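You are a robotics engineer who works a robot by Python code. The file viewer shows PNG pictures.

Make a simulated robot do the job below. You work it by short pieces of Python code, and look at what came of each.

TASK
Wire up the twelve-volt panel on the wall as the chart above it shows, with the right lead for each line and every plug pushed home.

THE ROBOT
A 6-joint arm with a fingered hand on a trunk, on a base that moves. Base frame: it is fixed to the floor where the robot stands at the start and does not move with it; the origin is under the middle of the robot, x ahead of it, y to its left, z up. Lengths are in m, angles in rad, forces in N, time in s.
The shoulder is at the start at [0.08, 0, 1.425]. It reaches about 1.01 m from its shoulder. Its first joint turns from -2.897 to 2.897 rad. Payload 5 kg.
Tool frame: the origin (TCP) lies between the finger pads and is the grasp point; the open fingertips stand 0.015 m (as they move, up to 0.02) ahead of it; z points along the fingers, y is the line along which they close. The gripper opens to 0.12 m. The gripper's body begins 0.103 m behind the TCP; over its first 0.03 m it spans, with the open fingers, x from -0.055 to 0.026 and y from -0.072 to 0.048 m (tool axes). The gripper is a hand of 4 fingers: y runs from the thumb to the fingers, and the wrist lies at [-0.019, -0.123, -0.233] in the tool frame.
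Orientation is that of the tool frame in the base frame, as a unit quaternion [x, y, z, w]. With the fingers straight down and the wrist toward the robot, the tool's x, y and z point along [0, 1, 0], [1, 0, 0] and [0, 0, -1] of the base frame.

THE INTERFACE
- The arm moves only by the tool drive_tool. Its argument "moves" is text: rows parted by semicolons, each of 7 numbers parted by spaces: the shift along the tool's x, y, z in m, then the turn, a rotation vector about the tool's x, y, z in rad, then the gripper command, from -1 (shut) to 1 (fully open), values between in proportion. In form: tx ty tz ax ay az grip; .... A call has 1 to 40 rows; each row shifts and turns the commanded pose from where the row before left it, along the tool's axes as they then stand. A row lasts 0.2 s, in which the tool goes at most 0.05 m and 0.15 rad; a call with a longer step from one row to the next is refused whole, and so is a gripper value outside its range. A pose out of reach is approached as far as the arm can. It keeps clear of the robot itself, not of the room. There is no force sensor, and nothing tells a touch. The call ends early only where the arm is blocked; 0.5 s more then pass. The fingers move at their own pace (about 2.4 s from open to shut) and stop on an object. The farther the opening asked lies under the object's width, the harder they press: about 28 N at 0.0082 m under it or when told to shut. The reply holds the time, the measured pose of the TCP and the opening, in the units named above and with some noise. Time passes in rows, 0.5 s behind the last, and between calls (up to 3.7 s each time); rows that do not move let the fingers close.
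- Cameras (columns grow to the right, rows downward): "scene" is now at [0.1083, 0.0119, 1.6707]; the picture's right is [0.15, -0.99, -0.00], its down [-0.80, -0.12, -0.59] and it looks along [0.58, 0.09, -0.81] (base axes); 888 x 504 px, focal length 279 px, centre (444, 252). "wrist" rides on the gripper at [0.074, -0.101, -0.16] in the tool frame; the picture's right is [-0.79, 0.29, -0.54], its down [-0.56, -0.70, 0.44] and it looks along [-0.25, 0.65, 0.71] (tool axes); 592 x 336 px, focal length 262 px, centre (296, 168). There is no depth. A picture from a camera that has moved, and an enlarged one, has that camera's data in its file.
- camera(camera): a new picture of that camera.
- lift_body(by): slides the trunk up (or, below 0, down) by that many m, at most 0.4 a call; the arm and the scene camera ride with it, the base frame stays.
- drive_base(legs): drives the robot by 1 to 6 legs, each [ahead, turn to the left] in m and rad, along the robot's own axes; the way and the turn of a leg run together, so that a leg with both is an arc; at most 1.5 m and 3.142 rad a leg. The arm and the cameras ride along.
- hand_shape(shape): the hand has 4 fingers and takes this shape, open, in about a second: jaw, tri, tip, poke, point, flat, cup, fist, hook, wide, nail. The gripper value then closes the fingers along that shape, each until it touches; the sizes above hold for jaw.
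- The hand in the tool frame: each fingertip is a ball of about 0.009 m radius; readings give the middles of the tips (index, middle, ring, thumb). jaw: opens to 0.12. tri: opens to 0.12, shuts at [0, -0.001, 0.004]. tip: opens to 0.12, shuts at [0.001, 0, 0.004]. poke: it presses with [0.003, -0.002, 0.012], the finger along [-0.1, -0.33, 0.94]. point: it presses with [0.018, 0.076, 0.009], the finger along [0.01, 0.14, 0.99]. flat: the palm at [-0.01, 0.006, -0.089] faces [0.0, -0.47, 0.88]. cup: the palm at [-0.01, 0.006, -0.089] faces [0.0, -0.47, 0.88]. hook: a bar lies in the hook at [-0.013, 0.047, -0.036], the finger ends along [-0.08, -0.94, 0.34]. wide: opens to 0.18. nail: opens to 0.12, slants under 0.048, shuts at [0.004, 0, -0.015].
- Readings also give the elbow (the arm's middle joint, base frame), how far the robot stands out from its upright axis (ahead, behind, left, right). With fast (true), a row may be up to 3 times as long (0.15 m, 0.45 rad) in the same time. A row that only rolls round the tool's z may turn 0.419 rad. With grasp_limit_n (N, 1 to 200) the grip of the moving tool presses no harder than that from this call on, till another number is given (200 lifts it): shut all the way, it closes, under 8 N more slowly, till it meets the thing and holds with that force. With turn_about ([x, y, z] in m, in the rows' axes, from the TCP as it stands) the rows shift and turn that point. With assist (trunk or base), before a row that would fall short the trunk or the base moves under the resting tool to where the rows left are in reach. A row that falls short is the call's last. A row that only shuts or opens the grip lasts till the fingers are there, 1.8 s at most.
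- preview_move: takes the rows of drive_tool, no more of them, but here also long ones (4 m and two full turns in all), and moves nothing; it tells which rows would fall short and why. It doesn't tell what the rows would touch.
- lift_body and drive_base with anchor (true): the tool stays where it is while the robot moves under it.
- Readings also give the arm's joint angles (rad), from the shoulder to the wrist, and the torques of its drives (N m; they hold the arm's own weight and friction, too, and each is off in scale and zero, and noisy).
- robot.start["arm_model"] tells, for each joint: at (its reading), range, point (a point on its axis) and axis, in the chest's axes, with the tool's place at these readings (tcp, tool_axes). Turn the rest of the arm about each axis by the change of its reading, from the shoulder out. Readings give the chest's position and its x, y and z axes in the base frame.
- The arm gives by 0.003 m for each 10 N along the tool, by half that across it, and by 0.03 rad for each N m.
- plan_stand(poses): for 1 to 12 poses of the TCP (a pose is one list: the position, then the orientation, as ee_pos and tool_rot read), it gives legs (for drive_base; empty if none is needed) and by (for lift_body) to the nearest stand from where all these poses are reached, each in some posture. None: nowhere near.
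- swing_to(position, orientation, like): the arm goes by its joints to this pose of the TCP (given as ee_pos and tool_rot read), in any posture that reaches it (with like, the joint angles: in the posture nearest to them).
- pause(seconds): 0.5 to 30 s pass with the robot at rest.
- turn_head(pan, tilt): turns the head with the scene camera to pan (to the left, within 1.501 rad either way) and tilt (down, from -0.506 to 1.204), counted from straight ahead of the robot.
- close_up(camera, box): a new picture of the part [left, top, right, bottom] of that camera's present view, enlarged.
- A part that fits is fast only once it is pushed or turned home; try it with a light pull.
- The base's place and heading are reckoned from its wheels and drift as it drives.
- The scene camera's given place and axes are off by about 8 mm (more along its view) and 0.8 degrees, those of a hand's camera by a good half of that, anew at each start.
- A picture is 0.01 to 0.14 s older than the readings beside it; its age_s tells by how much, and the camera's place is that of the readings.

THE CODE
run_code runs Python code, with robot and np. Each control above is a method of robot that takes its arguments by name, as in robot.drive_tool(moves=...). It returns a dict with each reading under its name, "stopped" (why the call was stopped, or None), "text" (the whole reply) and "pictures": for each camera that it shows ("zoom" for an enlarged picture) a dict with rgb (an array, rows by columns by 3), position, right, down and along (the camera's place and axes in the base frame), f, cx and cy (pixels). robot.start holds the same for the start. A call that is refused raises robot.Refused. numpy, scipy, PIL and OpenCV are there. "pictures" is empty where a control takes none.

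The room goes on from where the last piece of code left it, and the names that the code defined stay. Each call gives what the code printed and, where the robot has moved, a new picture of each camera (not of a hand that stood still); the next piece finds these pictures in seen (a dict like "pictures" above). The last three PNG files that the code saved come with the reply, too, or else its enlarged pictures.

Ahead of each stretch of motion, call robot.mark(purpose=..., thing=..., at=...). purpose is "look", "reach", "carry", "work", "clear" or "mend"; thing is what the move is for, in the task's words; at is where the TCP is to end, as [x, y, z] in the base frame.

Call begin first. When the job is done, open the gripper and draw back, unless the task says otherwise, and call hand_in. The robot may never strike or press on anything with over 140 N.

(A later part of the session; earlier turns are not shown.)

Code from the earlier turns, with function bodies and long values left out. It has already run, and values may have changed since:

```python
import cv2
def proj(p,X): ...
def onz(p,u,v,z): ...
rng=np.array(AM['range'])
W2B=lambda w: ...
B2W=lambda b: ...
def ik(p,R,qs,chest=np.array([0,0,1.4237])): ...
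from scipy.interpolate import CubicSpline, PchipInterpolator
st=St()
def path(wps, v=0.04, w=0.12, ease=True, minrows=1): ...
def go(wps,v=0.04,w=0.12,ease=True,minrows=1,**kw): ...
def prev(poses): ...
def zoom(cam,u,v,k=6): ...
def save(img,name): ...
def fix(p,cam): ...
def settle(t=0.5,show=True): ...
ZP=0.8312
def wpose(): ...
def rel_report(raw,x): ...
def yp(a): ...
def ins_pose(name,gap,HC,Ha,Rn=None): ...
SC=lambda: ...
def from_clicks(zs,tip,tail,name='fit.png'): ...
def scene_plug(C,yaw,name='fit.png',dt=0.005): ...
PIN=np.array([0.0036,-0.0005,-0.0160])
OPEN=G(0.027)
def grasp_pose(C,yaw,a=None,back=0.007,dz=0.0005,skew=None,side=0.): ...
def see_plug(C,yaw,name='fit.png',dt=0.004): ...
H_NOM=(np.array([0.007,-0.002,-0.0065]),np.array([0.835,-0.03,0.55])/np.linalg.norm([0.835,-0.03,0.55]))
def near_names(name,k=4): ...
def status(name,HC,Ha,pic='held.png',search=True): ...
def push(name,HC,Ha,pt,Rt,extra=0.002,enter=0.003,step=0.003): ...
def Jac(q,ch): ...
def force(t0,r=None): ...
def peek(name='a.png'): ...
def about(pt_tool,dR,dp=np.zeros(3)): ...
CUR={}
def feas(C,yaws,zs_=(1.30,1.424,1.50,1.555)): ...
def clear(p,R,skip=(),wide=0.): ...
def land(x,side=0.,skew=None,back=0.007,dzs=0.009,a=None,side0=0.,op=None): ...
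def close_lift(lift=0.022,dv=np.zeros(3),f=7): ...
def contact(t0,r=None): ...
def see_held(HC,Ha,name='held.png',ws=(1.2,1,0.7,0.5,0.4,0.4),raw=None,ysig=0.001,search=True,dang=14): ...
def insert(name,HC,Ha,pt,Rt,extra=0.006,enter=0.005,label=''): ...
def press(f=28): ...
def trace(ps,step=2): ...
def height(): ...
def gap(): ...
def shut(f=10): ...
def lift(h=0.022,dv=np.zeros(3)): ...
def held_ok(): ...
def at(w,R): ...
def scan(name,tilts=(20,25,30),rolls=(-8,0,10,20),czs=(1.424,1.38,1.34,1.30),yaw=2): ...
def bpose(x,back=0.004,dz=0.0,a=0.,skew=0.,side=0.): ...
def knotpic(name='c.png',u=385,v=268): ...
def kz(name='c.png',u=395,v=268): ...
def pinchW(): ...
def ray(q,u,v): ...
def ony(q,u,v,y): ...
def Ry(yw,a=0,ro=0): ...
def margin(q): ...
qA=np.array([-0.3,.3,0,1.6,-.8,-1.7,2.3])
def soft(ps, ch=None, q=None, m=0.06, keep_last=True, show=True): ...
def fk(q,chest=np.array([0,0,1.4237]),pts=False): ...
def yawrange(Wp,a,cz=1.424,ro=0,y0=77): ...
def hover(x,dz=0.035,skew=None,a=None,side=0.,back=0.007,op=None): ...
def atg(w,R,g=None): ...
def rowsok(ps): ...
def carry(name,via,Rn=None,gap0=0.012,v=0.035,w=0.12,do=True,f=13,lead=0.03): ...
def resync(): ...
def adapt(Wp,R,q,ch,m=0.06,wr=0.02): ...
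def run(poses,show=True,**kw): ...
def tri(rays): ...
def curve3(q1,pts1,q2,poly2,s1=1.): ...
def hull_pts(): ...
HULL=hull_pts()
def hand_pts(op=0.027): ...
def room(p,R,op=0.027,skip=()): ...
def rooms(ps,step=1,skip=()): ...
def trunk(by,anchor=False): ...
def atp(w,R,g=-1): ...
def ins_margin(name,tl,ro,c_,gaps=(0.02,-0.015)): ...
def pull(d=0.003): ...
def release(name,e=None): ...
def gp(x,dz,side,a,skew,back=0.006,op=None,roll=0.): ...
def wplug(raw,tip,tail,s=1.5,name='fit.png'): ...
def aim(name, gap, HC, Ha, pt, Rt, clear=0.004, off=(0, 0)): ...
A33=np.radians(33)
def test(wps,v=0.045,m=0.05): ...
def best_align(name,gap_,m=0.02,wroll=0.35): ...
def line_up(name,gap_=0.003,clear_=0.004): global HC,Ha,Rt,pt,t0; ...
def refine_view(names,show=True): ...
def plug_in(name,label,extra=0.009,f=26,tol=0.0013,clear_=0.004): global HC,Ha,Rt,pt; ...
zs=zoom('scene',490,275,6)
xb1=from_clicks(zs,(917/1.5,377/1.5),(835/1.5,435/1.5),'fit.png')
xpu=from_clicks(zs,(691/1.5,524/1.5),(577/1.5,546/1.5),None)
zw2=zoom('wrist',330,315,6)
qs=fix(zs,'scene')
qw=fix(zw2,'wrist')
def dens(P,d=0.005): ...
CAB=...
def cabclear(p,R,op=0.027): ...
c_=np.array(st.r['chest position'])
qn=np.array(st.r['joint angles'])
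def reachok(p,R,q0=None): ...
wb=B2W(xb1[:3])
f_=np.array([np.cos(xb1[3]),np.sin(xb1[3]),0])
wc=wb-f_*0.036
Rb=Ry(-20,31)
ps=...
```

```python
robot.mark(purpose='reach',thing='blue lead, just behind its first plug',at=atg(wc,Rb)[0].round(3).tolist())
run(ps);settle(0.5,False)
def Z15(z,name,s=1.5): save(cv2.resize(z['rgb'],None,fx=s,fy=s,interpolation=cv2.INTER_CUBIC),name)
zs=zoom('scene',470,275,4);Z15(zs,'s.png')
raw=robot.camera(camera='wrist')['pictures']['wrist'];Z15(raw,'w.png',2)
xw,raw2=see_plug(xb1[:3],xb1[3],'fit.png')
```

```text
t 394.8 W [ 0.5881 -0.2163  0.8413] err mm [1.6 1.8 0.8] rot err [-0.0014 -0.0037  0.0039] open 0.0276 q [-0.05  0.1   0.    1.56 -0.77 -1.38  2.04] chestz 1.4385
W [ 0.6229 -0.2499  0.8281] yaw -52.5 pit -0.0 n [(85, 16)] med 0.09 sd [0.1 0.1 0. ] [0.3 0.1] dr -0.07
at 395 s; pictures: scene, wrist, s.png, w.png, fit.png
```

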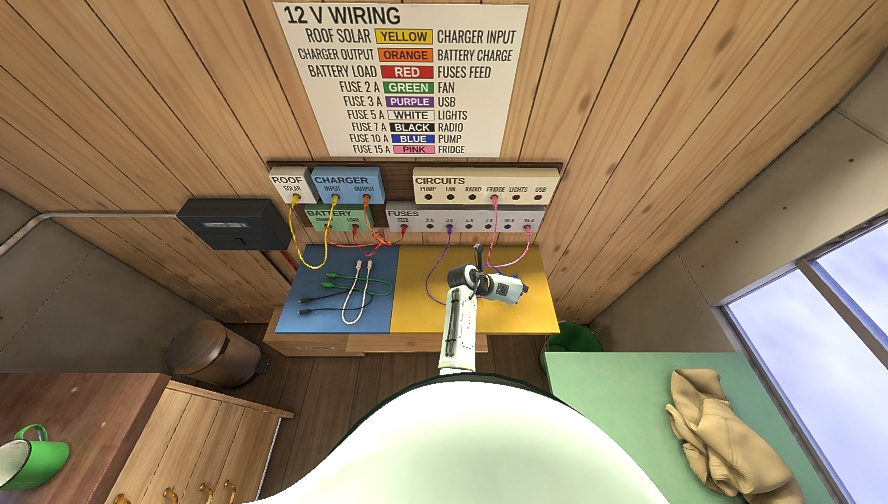

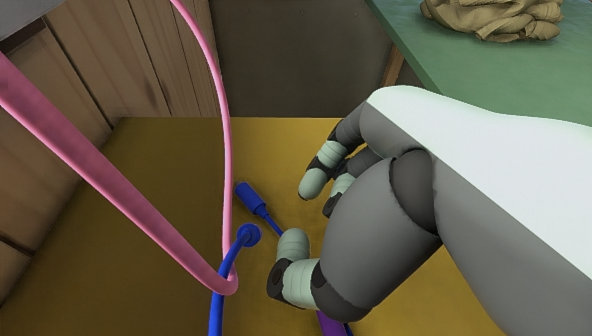

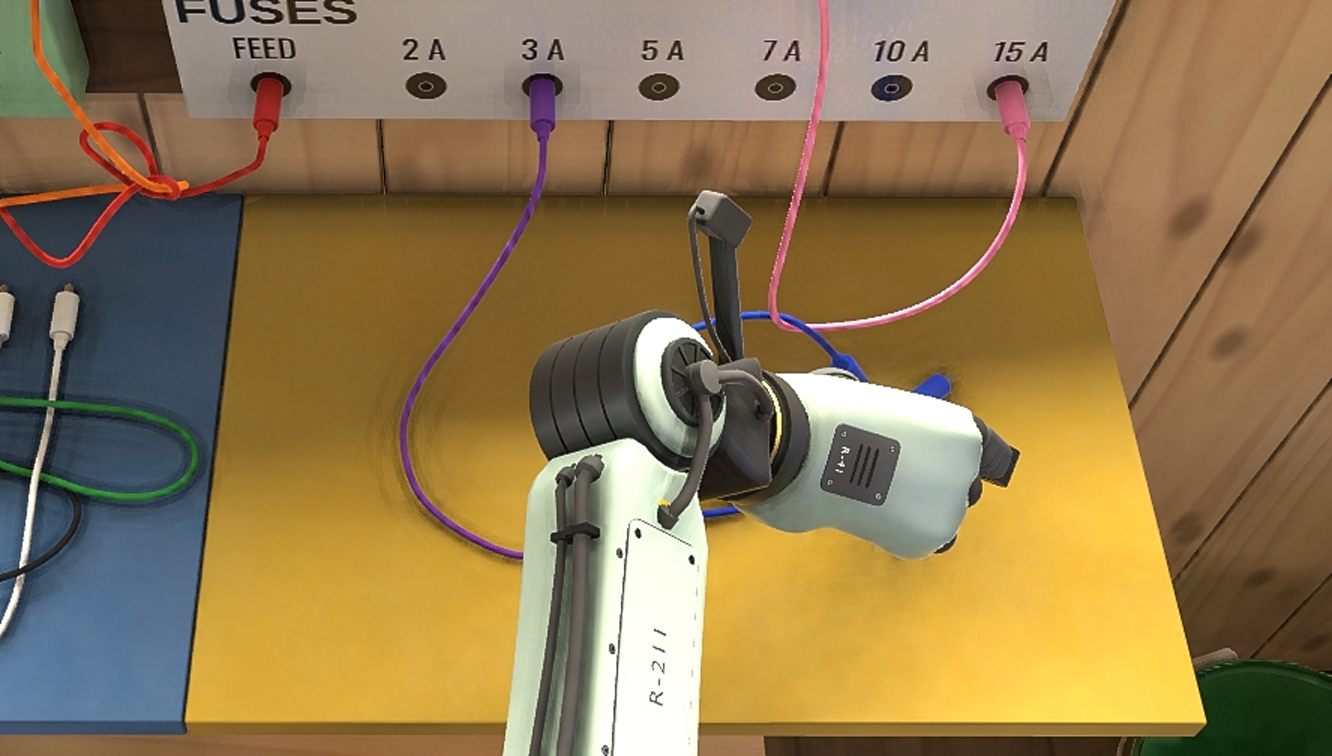

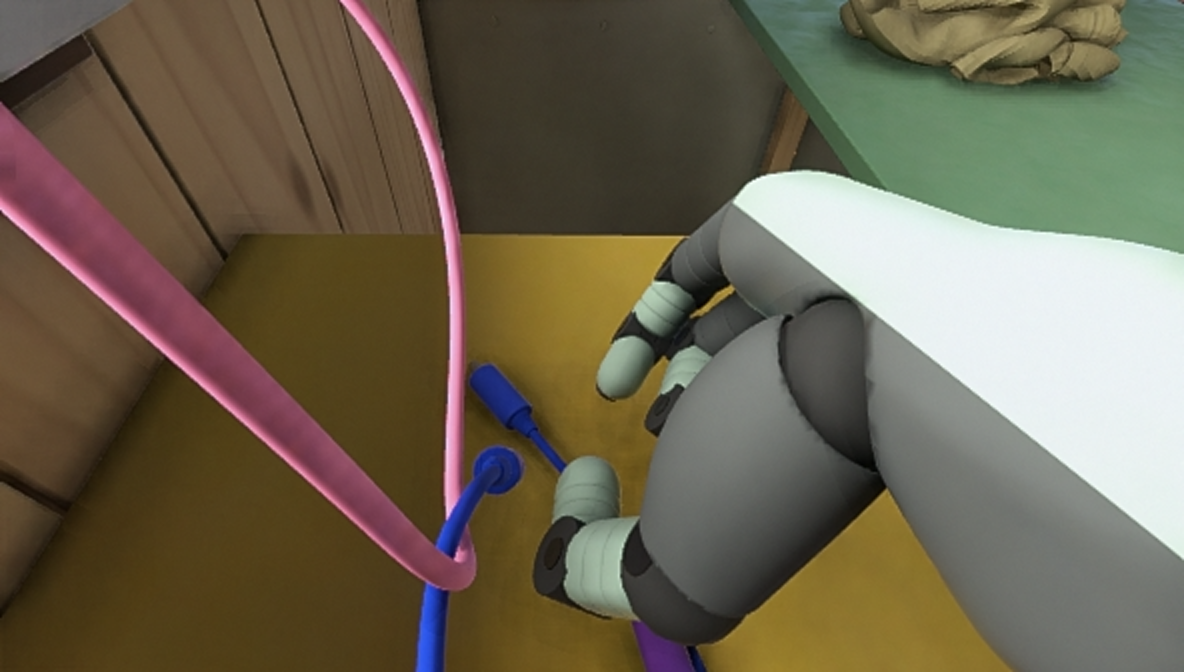

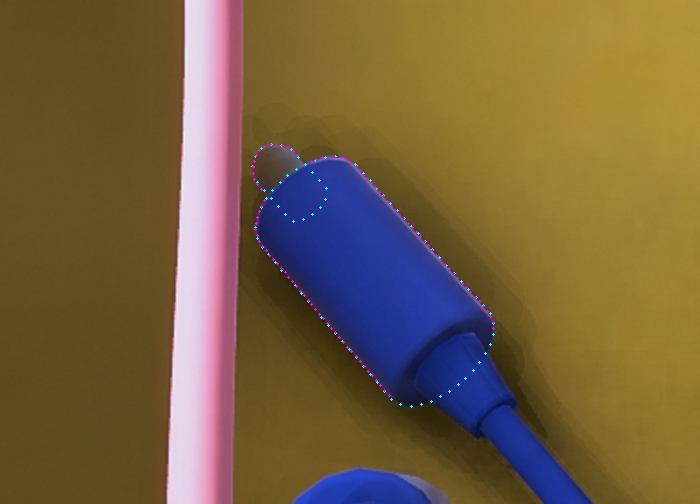

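```python
wb=B2W(xw[:3]);f_=np.array([np.cos(xw[3]),np.sin(xw[3]),0]);wc=wb-f_*0.034+[0,0,0.0015];print(wc)
go([atg(wc+[-0.002,0,0.010],Rb),atg(wc,Rb)],v=0.01,ease=False)
h=height()
run([(st.p,st.R,-1.0)],grasp_limit_n=5,show=False);print(gap())
raw=zoom('wrist',290,215,3);Z15(raw,'w.png')
```

```text
[ 0.6022 -0.2229  0.8296]
t 396.5 W [ 0.6088 -0.2235  0.8162] err mm [1.9 1.6 2.2] rot err [ 0.0018 -0.0045  0.0069] open 0.0276 q [-0.04  0.16  0.    1.41 -0.78 -1.31  2.1 ] chestz 1.4385
pinch height over plug axis 2.7 [-2.14, 15.23, -1.05, 11.67, -1.48, 0.05, -0.36]
0.0183
at 398 s; pictures: scene, wrist, w.png
```

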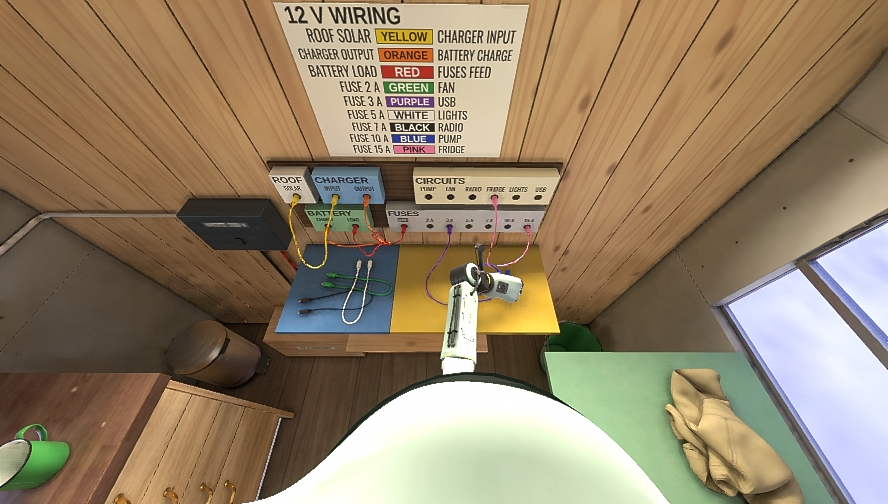

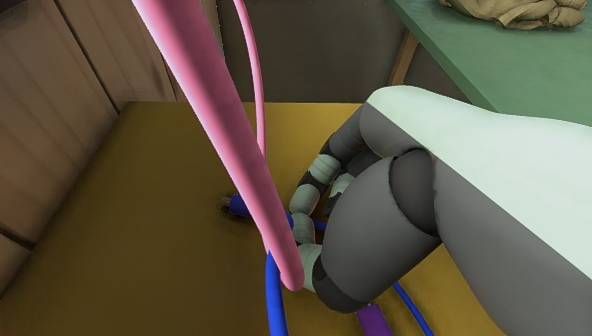

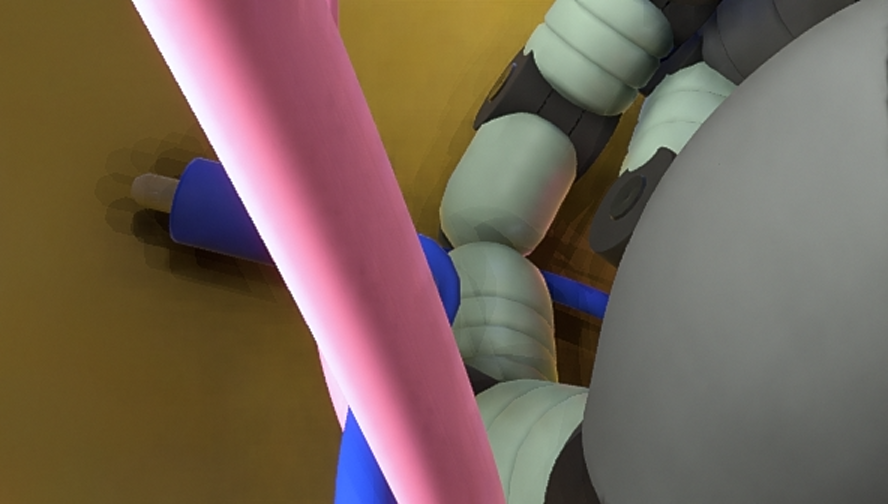

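```python
e=atg(wc+[-0.075,-0.012,0.001],Ry(-18,32),-1)
robot.mark(purpose='carry',thing='first plug of the blue lead, out from under the pink loop',at=e[0].round(3).tolist())
go([e],v=0.015,ease=True)
run([(st.p,st.R,OPEN)],show=False)
zs=zoom('scene',470,275,4);Z15(zs,'s.png')
raw=zoom('wrist',290,215,3);Z15(raw,'w.png')
```

```text
t 399.9 W [ 0.5332 -0.2343  0.817 ] err mm [1.  2.8 1.9] rot err [ 0.0014 -0.0029  0.0026] open 0.0 q [ 0.03 -0.04  0.    1.65 -0.75 -1.25  2.01] chestz 1.4385
at 401 s; pictures: scene, wrist, s.png, w.png
```

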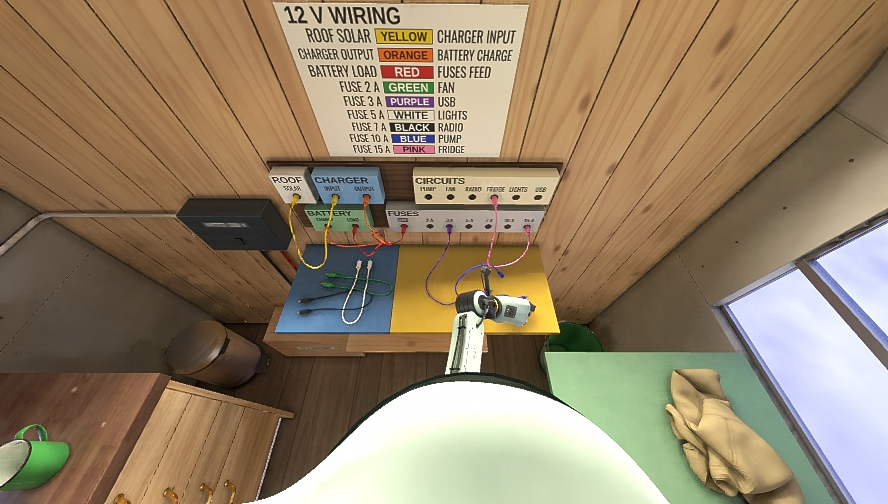

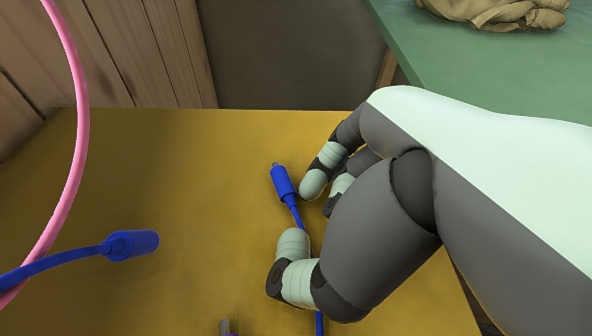

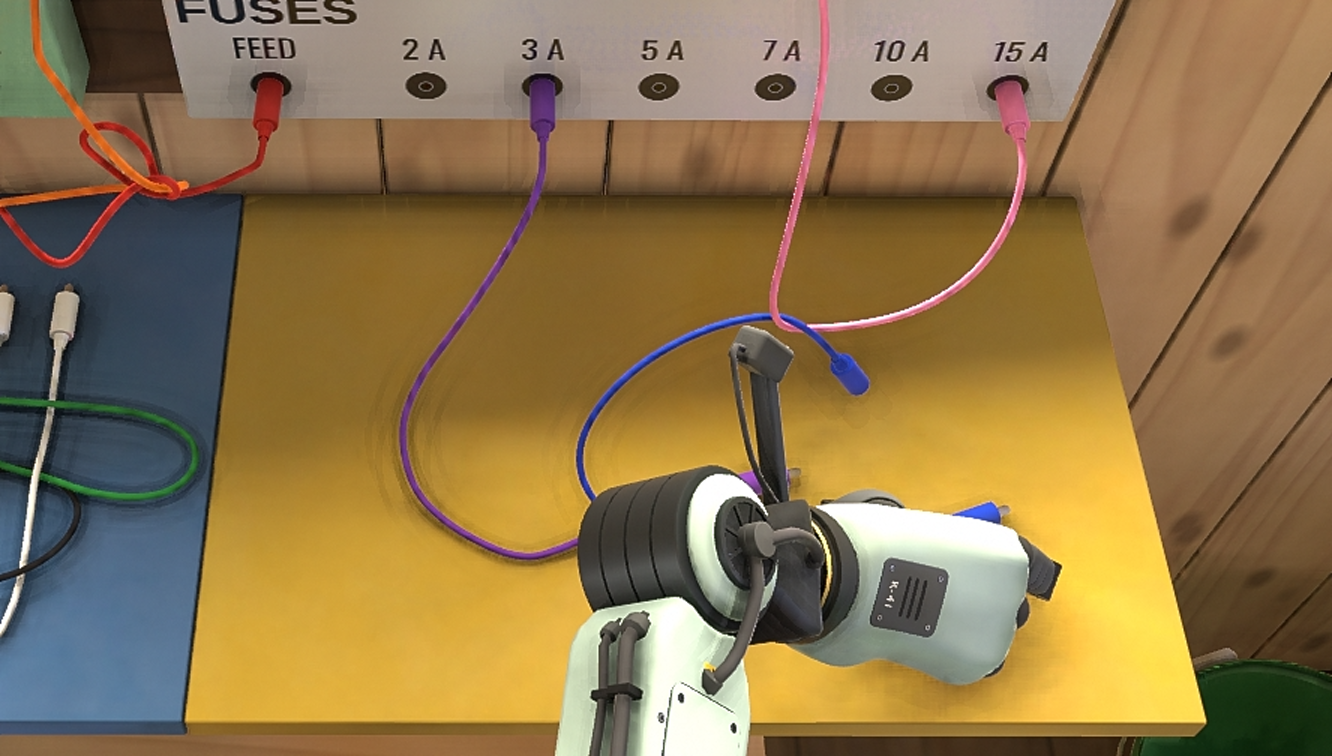

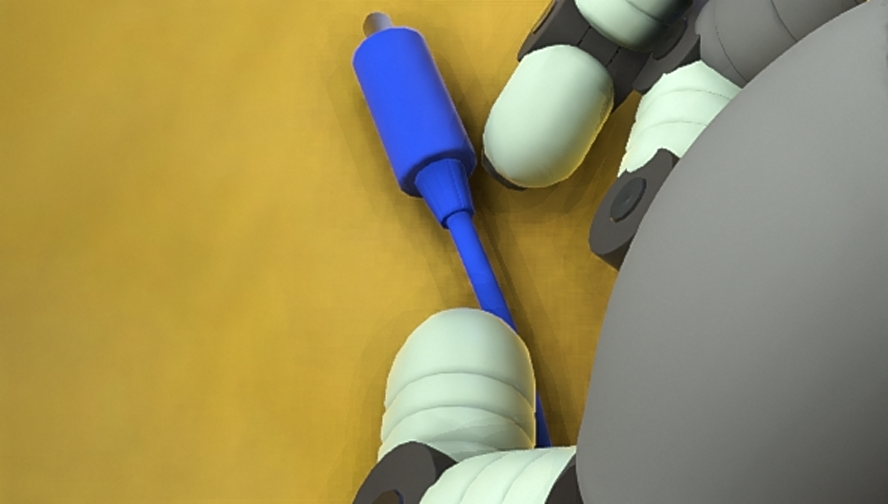

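```python
xb=wplug(raw,(374,14),(458,222))
wb=B2W(xb[:3]);f_=np.array([np.cos(xb[3]),np.sin(xb[3]),0]);qn=np.array(st.r['joint angles'])
CUR['purple2']=xpu;CUR.pop('pink2',None);CUR.pop('blue1',None);CUR.pop('blue2',None)
for yw in (-75,-70,-65,-60,-55,-50,-45):
    p,R,g=atg(wb-f_*0.0065,Ry(yw,33));q_,e=ik(p,R,qn,c_);print(yw,cabclear(p,R),room(p,R),clear(p,R),round(e,4),q_.round(2),round(margin(q_),2))
print(rng)
```

```text
W [ 0.5414 -0.2625  0.8281] yaw -71.2 pit 0.0 n [(50, 11)] med 0.12 sd [0.1 0.2 0. ] [0.4 0.1] dr -0.10
-75 {'pinkleg': 3, 'pinkbot': 2, 'blue2': 15, 'tab': -4} {} [] 0.0 [-0.    0.47  0.    0.92 -0.72 -1.83  2.9 ] 0.11
-70 {'pinkleg': 2, 'pinkbot': 5, 'blue2': 20, 'tab': -4} {} [] 0.0 [-0.01  0.42  0.    1.01 -0.75 -1.8   2.81] 0.19
-65 {'pinkleg': 3, 'pinkbot': 9, 'blue2': 26, 'tab': -4} {} [] 0.0 [-0.02  0.37  0.    1.09 -0.78 -1.77  2.73] 0.24
-60 {'pinkleg': -1, 'pinkbot': 18, 'blue2': 27, 'tab': -4} {} [] 0.0 [-0.02  0.32  0.    1.16 -0.8  -1.73  2.65] 0.28
-55 {'pinkleg': 5, 'pinkbot': 25, 'blue2': 28, 'tab': -4} {} [] 0.0 [-0.02  0.28  0.    1.23 -0.82 -1.68  2.58] 0.33
-50 {'pinkleg': 5, 'pinkbot': 32, 'blue2': 31, 'tab': -4} {} [] 0.0 [-0.02  0.23  0.    1.29 -0.83 -1.63  2.51] 0.38
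-45 {'pinkleg': 1, 'pinkbot': 38, 'blue2': 34, 'tab': -4} {} [] 0.0 [-0.02  0.19  0.    1.35 -0.84 -1.57  2.43] 0.44
[[-2.8623  2.8623]
 [-1.1519  2.1642]
 [ 0.      0.    ]
 [ 0.0349  2.5656]
 [-2.8623  2.8623]
 [-2.0071  2.0071]
 [-3.002   3.002 ]]
at 401 s; pictures: fit.png
```

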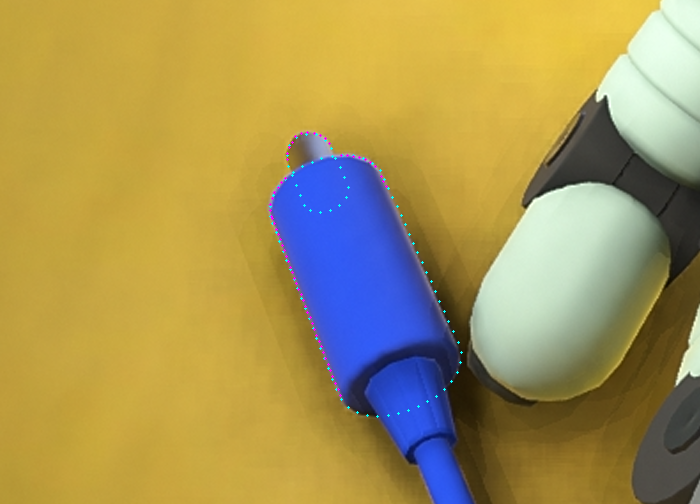

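```python
sk=np.radians(-56)-xb[3]
pg=gp(xb,0,0,A33,sk,back=0.0065);w1=B2W(pg[0]+pg[1]@PIN);w0=pinchW()
robot.mark(purpose='reach',thing='first plug of the blue lead',at=pg[0].round(3).tolist())
go([atg((w0+w1)/2+[0.001,0,0.004],Ry(-37,32.5)),gp(xb,0.004,0,A33,sk,back=0.0065),pg],v=0.01,w=0.1,ease=False)
h=height()
raw=zoom('wrist',290,215,3);Z15(raw,'w.png')
if h<4:
    ok=shut(10);print(ok)
    HC,Ha=see_held(*H_NOM,'held.png')
```

```text
t 402.9 W [ 0.5413 -0.2618  0.8141] err mm [-0.7 -0.4  1.4] rot err [-0.0082  0.0008  0.0033] open 0.0268 q [-0.03  0.29  0.    1.22 -0.82 -1.7   2.59] chestz 1.4387
pinch height over plug axis 3.5 [-4.18, 15.93, -0.83, 8.93, -0.11, -0.42, -0.14]
shut 0.7 s, tips apart 34.2
tips apart 25.5
True
W [ 0.5481 -0.2705  0.8266] yaw -64.0 pit 3.1 n [(53, 18)] med 0.17 sd [0.2 0.5 0.8] [0.7 1.2] dr -0.02
HC [14.5 -0.4 -2.6] tilt 30.0 skew 8.4 pin [34.5  3.   8.9] ym -3.5 s -16.0 cam clear 45
at 405 s; pictures: scene, wrist, w.png, held.png
```

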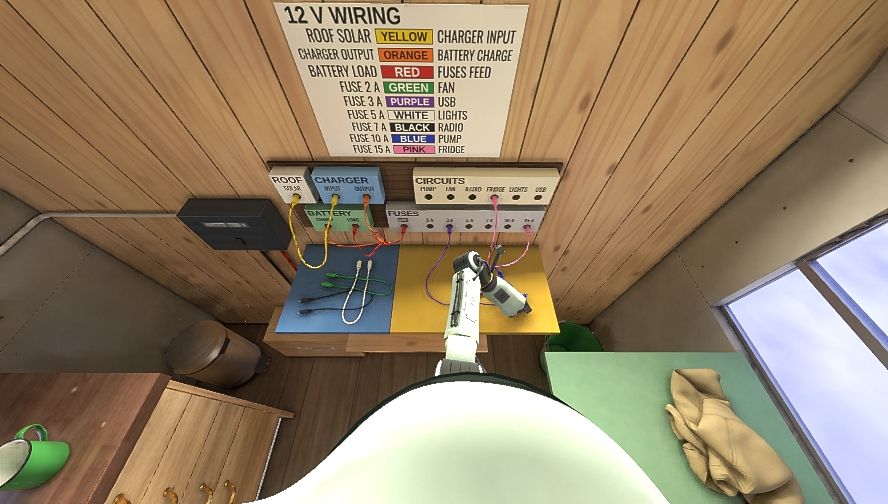

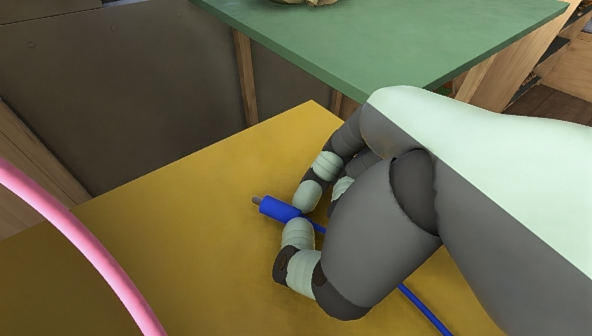

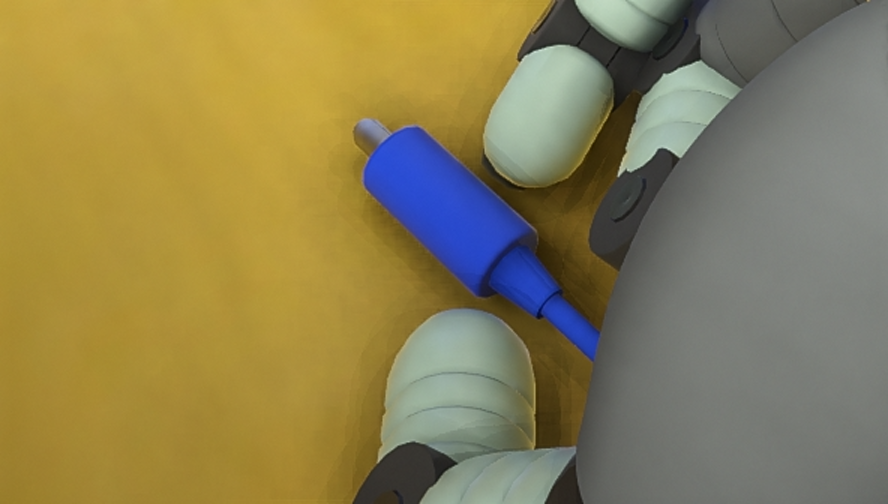

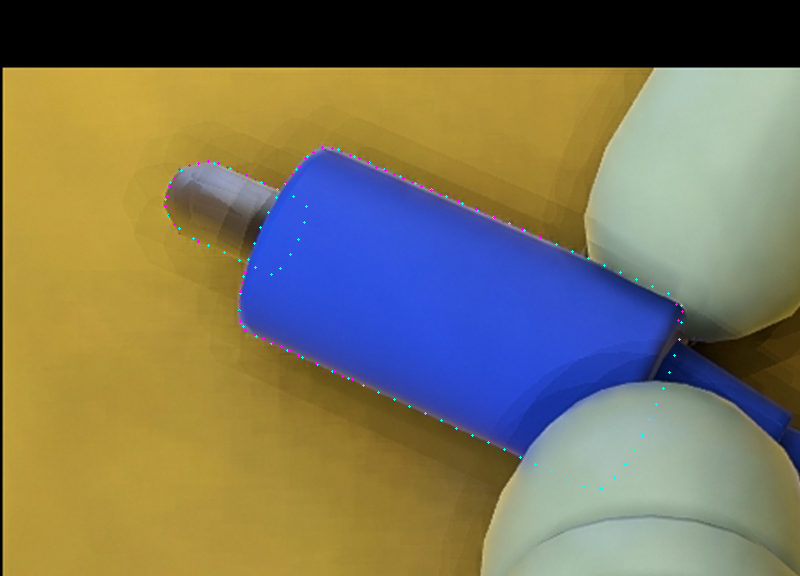

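```python
robot.mark(purpose='mend',thing='first plug of the blue lead, pinched too far back',at=st.p.round(3).tolist())
run([(st.p,st.R,OPEN)],show=False)
raw=zoom('wrist',290,215,3);Z15(raw,'w.png')
xb,raw2=see_plug(W2B(np.array([0.546,-0.269,ZP])),np.radians(-68),dt=0.006)
rel_report(raw2,xb);print(st.r['fingertips'])
```

```text
W [ 0.546  -0.2704  0.8281] yaw -85.8 pit -0.0 n [(84, 18)] med 0.19 sd [0.1 0.1 0. ] [0.3 0.1] dr -0.10
tip 0 fwd/left/up mm [ -1.2 -26.6   4.3]
tip 3 fwd/left/up mm [-26.   13.3   3.4]
[[0.0041, 0.0228, -0.0156], [-0.0104, -0.0042, -0.0558], [-0.032, -0.0086, -0.0651], [0.0026, -0.0242, -0.0157]]
at 407 s; pictures: scene, wrist, w.png, fit.png
```

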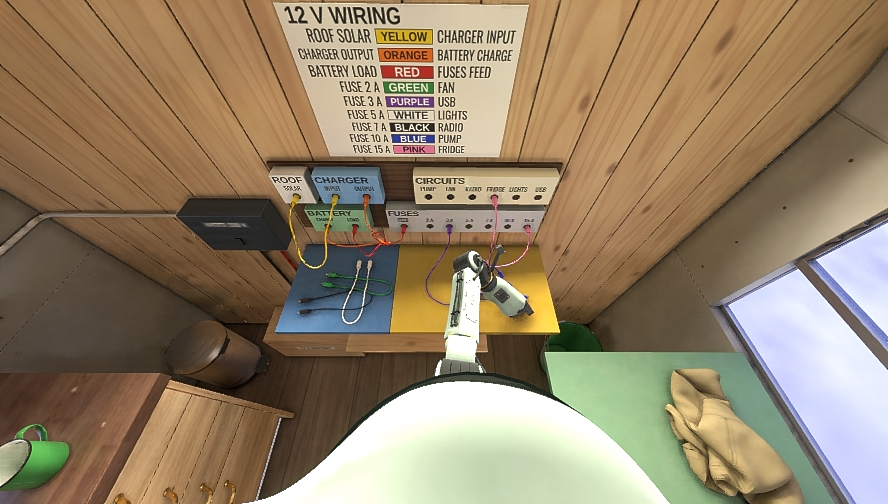

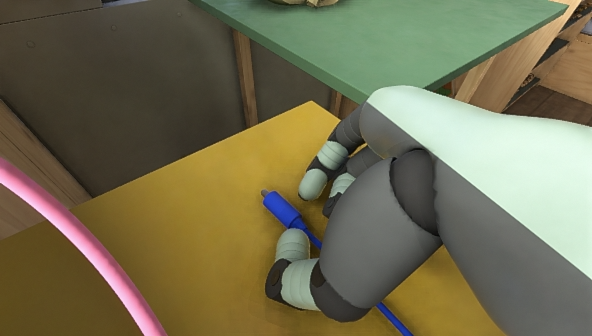

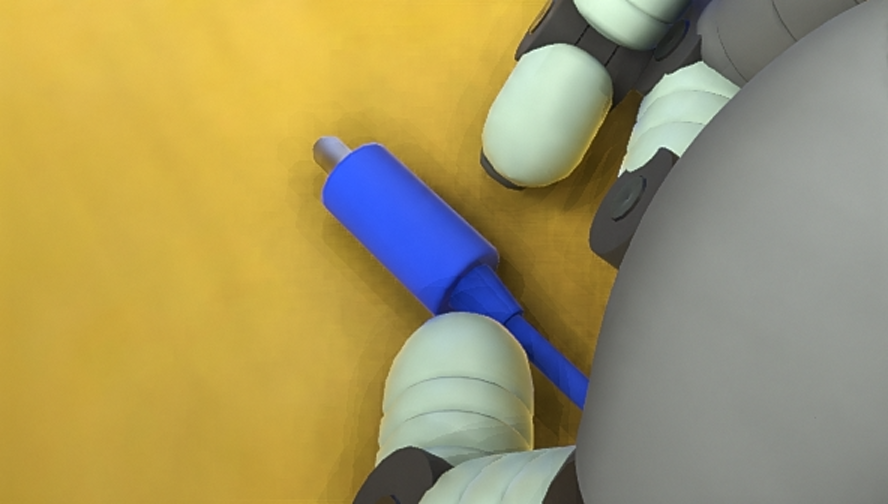

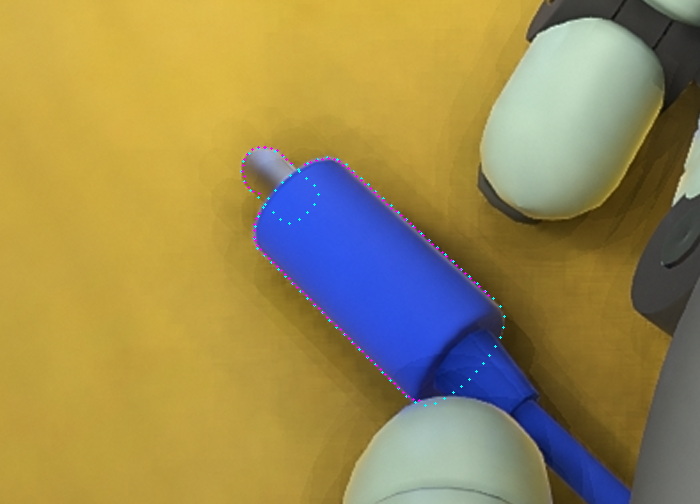

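```python
sk=np.radians(-69)-xb[3]
pw,Rw=wpose();off=st.p+st.R@PIN-(pw+Rw@PIN);off[2]=0;print(B2W(off))
pg=gp(xb,0,0,A33,sk,back=0.004);pg=(pg[0]+off*0.7,pg[1],pg[2]);w1=B2W(pg[0]+pg[1]@PIN);w0=pinchW();print(w0,w1)
q_,e=ik(pg[0],pg[1],np.array(st.r['joint angles']),c_);print(q_.round(2),room(pg[0],pg[1]))
robot.mark(purpose='mend',thing='first plug of the blue lead, new pinch',at=pg[0].round(3).tolist())
go([atg(w0+[0.005,-0.002,0.003],Ry(-62,33)),atg(w1+[0,0,0.003],pg[1]),pg],v=0.006,w=0.08,ease=False)
h=height()
xb,raw2=see_plug(xb[:3],xb[3]);rel_report(raw2,xb)
```

```text
[0.0011 0.001  0.    ]
[ 0.5393 -0.2564  0.8296] [ 0.5465 -0.2656  0.8281]
[ 0.    0.44  0.    0.98 -0.76 -1.78  2.8 ] {}
t 408.3 W [ 0.5486 -0.2705  0.8162] err mm [0.6 0.7 3.5] rot err [-0.0013 -0.      0.0009] open 0.0273 q [-0.    0.44  0.    0.99 -0.77 -1.78  2.79] chestz 1.4386
pinch height over plug axis 2.5 [-2.73, 18.16, -1.15, 9.04, -0.59, -0.45, -0.23]
W [ 0.5465 -0.2689  0.8281] yaw -86.2 pit -0.0 n [(88, 20)] med 0.17 sd [0.1 0.1 0. ] [0.3 0.1] dr -0.15
tip 0 fwd/left/up mm [  4.2 -22.4   2.5]
tip 3 fwd/left/up mm [-11.2  21.9   2.9]
at 408 s; pictures: scene, wrist, fit.png
```

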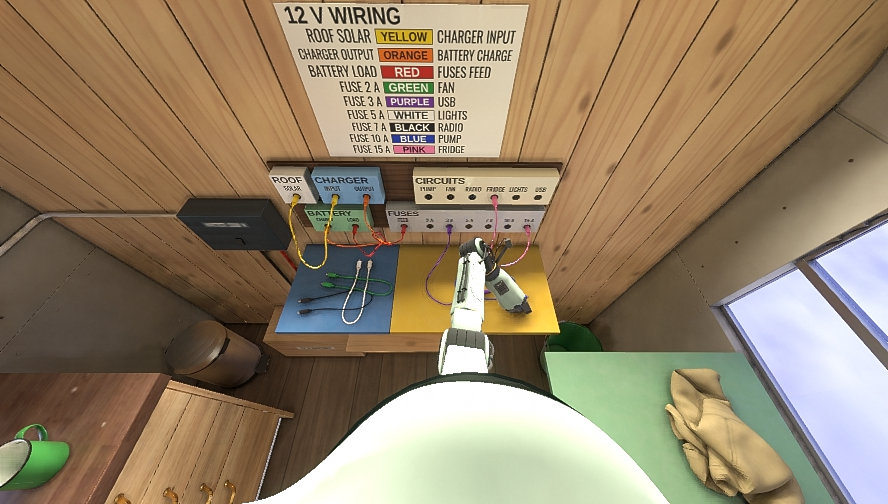

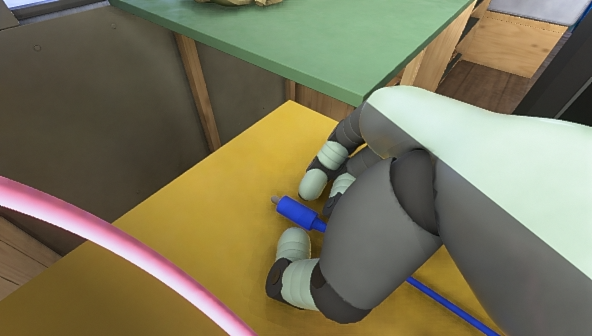

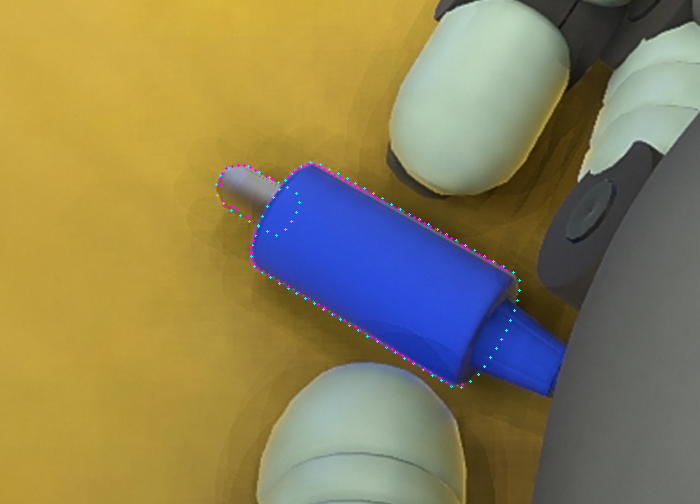

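```python
ok=shut(10);print(ok)
HC,Ha=see_held(*H_NOM,'held.png')
print('line z at pinch x %.1f'%((HC[2]-(HC[0]-0.0036)*Ha[2]/Ha[0])*1000))
zs=zoom('scene',490,265,5);Z15(zs,'s.png')
```

```text
shut 1.8 s, tips apart 26.9
True
W [ 0.5508 -0.268   0.8283] yaw -70.2 pit -1.1 n [(49, 20)] med 0.11 sd [0.3 0.4 0.7] [0.9 1.3] dr -0.16
HC [  5.8  -3.7 -11.4] tilt 34.0 skew 1.2 pin [25.1 -3.2  1.7] ym -3.6 s -4.4 cam clear 32
line z at pinch x -12.9
at 410 s; pictures: scene, wrist, held.png, s.png
```

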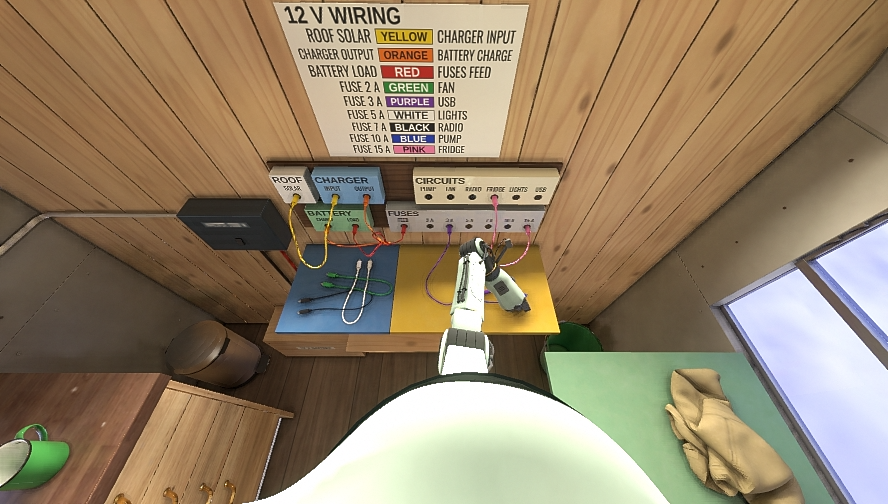

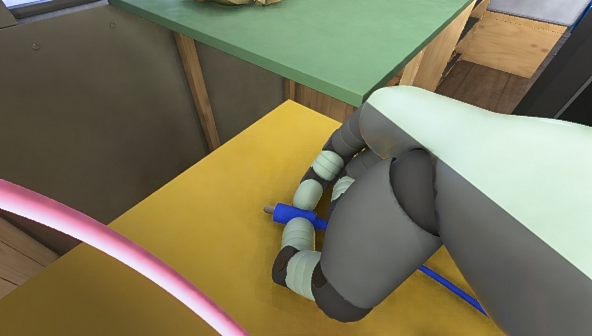

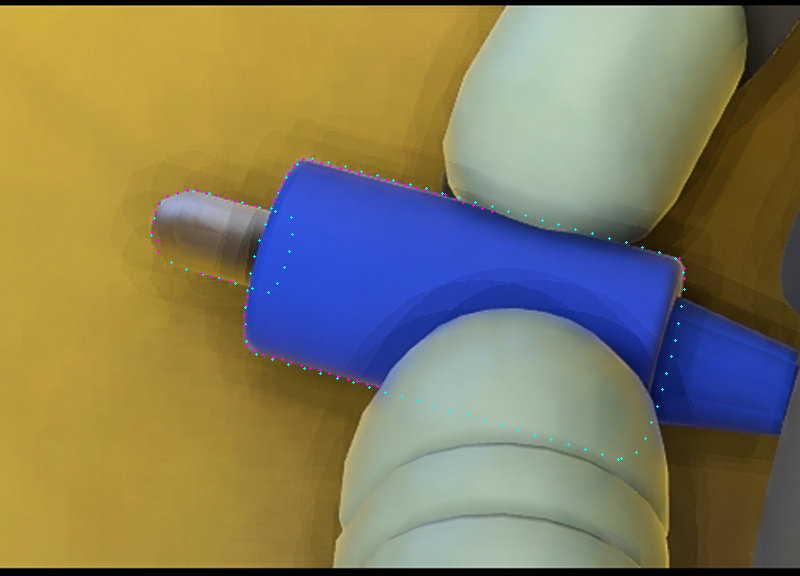

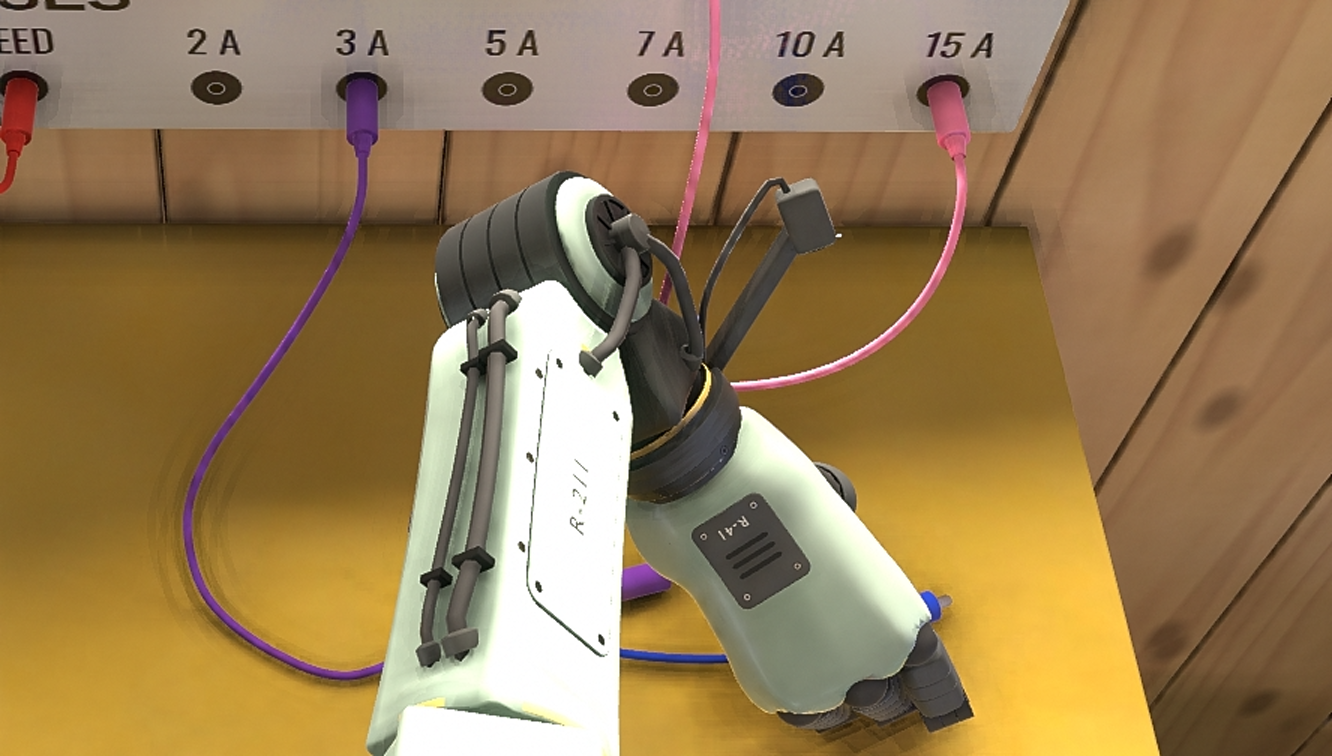

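```python
qn=np.array(st.r['joint angles']);c_=np.array(st.r['chest position'])
q0=np.array([-0.18,0.49,0,1.88,-0.82,-1.8,1.37])
for Wp in [(0.53,-0.05,1.36),(0.53,-0.05,1.40),(0.56,-0.05,1.40),(0.50,-0.03,1.36),(0.53,0.12,1.36),(0.53,0.12,1.39),(0.56,0.12,1.40)]:
    for tl in (60,70,80):
        R2,q_,d,e=adapt(Wp,Ry(-5,tl),q0,c_,0.06);a=B2W(R2@Ha);print(Wp,tl,'lean %.0f e %.4f'%(d,e),q_.round(2),'plug yaw/pitch',np.degrees(yp(R2@Ha)).round())
```

```text
(0.53, -0.05, 1.36) 60 lean 8 e 0.0002 [-0.57  0.55  0.    2.51 -1.34 -1.95  1.27] plug yaw/pitch [-13.  25.]
(0.53, -0.05, 1.36) 70 lean 11 e 0.0003 [-0.6   0.44  0.    2.51 -1.36 -1.81  1.51] plug yaw/pitch [-15.  35.]
(0.53, -0.05, 1.36) 80 lean 10 e 0.0003 [-0.62  0.28  0.    2.51 -1.36 -1.59  1.81] plug yaw/pitch [-15.  48.]
(0.53, -0.05, 1.4) 60 lean 8 e 0.0002 [-0.58  0.66  0.    2.51 -1.38 -1.95  1.16] plug yaw/pitch [-12.  26.]
(0.53, -0.05, 1.4) 70 lean 11 e 0.0003 [-0.6   0.59  0.    2.51 -1.39 -1.87  1.35] plug yaw/pitch [-16.  33.]
(0.53, -0.05, 1.4) 80 lean 12 e 0.0003 [-0.62  0.44  0.    2.51 -1.4  -1.66  1.65] plug yaw/pitch [-18.  46.]
(0.56, -0.05, 1.4) 60 lean 2 e 0.0000 [-0.5   0.65  0.    2.51 -1.17 -1.95  1.22] plug yaw/pitch [-6. 28.]
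(0.56, -0.05, 1.4) 70 lean 4 e 0.0001 [-0.53  0.58  0.    2.51 -1.19 -1.84  1.39] plug yaw/pitch [-10.  35.]
(0.56, -0.05, 1.4) 80 lean 5 e 0.0002 [-0.55  0.44  0.    2.51 -1.21 -1.64  1.64] plug yaw/pitch [-11.  46.]
(0.5, -0.03, 1.36) 60 lean 12 e 0.0004 [-0.69  0.54  0.    2.51 -1.54 -1.95  1.26] plug yaw/pitch [-16.  24.]
(0.5, -0.03, 1.36) 70 lean 14 e 0.0004 [-0.72  0.43  0.    2.51 -1.54 -1.83  1.51] plug yaw/pitch [-19.  35.]
(0.5, -0.03, 1.36) 80 lean 14 e 0.0004 [-0.73  0.27  0.    2.51 -1.53 -1.64  1.84] plug yaw/pitch [-18.  49.]
(0.53, 0.12, 1.36) 60 lean 2 e 0.0000 [-0.96  0.59  0.    2.32 -1.5  -1.95  1.5 ] plug yaw/pitch [-5. 27.]
(0.53, 0.12, 1.36) 70 lean 0 e 0.0000 [-0.98  0.5   0.    2.33 -1.5  -1.84  1.67] plug yaw/pitch [-6. 36.]
(0.53, 0.12, 1.36) 80 lean 0 e 0.0000 [-0.99  0.4   0.    2.33 -1.52 -1.7   1.88] plug yaw/pitch [-7. 46.]
(0.53, 0.12, 1.39) 60 lean 2 e 0.0000 [-0.96  0.66  0.    2.31 -1.54 -1.95  1.42] plug yaw/pitch [-5. 28.]
(0.53, 0.12, 1.39) 70 lean 0 e 0.0000 [-0.98  0.58  0.    2.33 -1.52 -1.84  1.59] plug yaw/pitch [-6. 36.]
(0.53, 0.12, 1.39) 80 lean 0 e 0.0000 [-0.99  0.48  0.    2.34 -1.53 -1.71  1.79] plug yaw/pitch [-7. 46.]
(0.56, 0.12, 1.4) 60 lean 1 e 0.0000 [-0.9   0.72  0.    2.24 -1.47 -1.95  1.44] plug yaw/pitch [-6. 27.]
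(0.56, 0.12, 1.4) 70 lean 0 e 0.0000 [-0.92  0.63  0.    2.27 -1.46 -1.83  1.61] plug yaw/pitch [-6. 36.]
(0.56, 0.12, 1.4) 80 lean 0 e 0.0000 [-0.93  0.53  0.    2.28 -1.48 -1.69  1.8 ] plug yaw/pitch [-7. 46.]
at 410 s; pictures: none, as the robot has not moved
```

```python
w0=pinchW()
ps=soft(path([atg(w0+[-0.004,0,0.02],Ry(-62,33)),atg((0.525,-0.258,0.875),Ry(-40,33)),atg((0.515,-0.235,0.95),Ry(-20,33)),atg((0.53,-0.16,1.11),Ry(-12,42)),atg((0.555,-0.07,1.29),Ry(-10,60)),atg((0.56,-0.035,1.385),Ry(-10,68))],v=0.035),keep_last=False)
assert rowsok(ps);rooms(ps);print(len(ps))
robot.mark(purpose='carry',thing='blue lead, drawn out of the pink loop',at=ps[-1][0].round(3).tolist())
run(ps,grasp_limit_n=14);settle(0.5,False);print(gap())
zs=zoom('scene',480,250,3);Z15(zs,'s.png')
HC,Ha=see_held(HC,Ha,'held.png')
```

```text
lean [0, 0, 0, 0, 0, 0, 0, 0, 0, 0, 0, 0, 0, 0, 0, 0, 0, 0, 0, 0, 0, 0, 0, 0, 0] max dq [0.05 0.07 0.   0.14 0.05 0.06 0.14] end q [-0.57  0.55  0.    2.47 -1.25 -1.84  1.45]
clearances (mm,row) {}
25
t 415.6 W [ 0.5726 -0.0372  1.3784] err mm [-0.6  0.6  2.7] rot err [-0.0003 -0.0025  0.0011] open 0.0045 q [-0.58  0.56  0.    2.48 -1.25 -1.84  1.44] chestz 1.4385
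0.027
W [ 0.5668 -0.0321  1.3853] yaw -9.3 pit 40.8 n [(47, 26)] med 0.38 sd [0.5 0.4 0.5] [1.1 1.3] dr -0.07
HC [ 5.7 -3.4 -8.4] tilt 27.4 skew -0.5 pin [26.4 -3.6  2.3] ym -3.7 s -5.4 cam clear 12
at 416 s; pictures: scene, wrist, s.png, held.png
```

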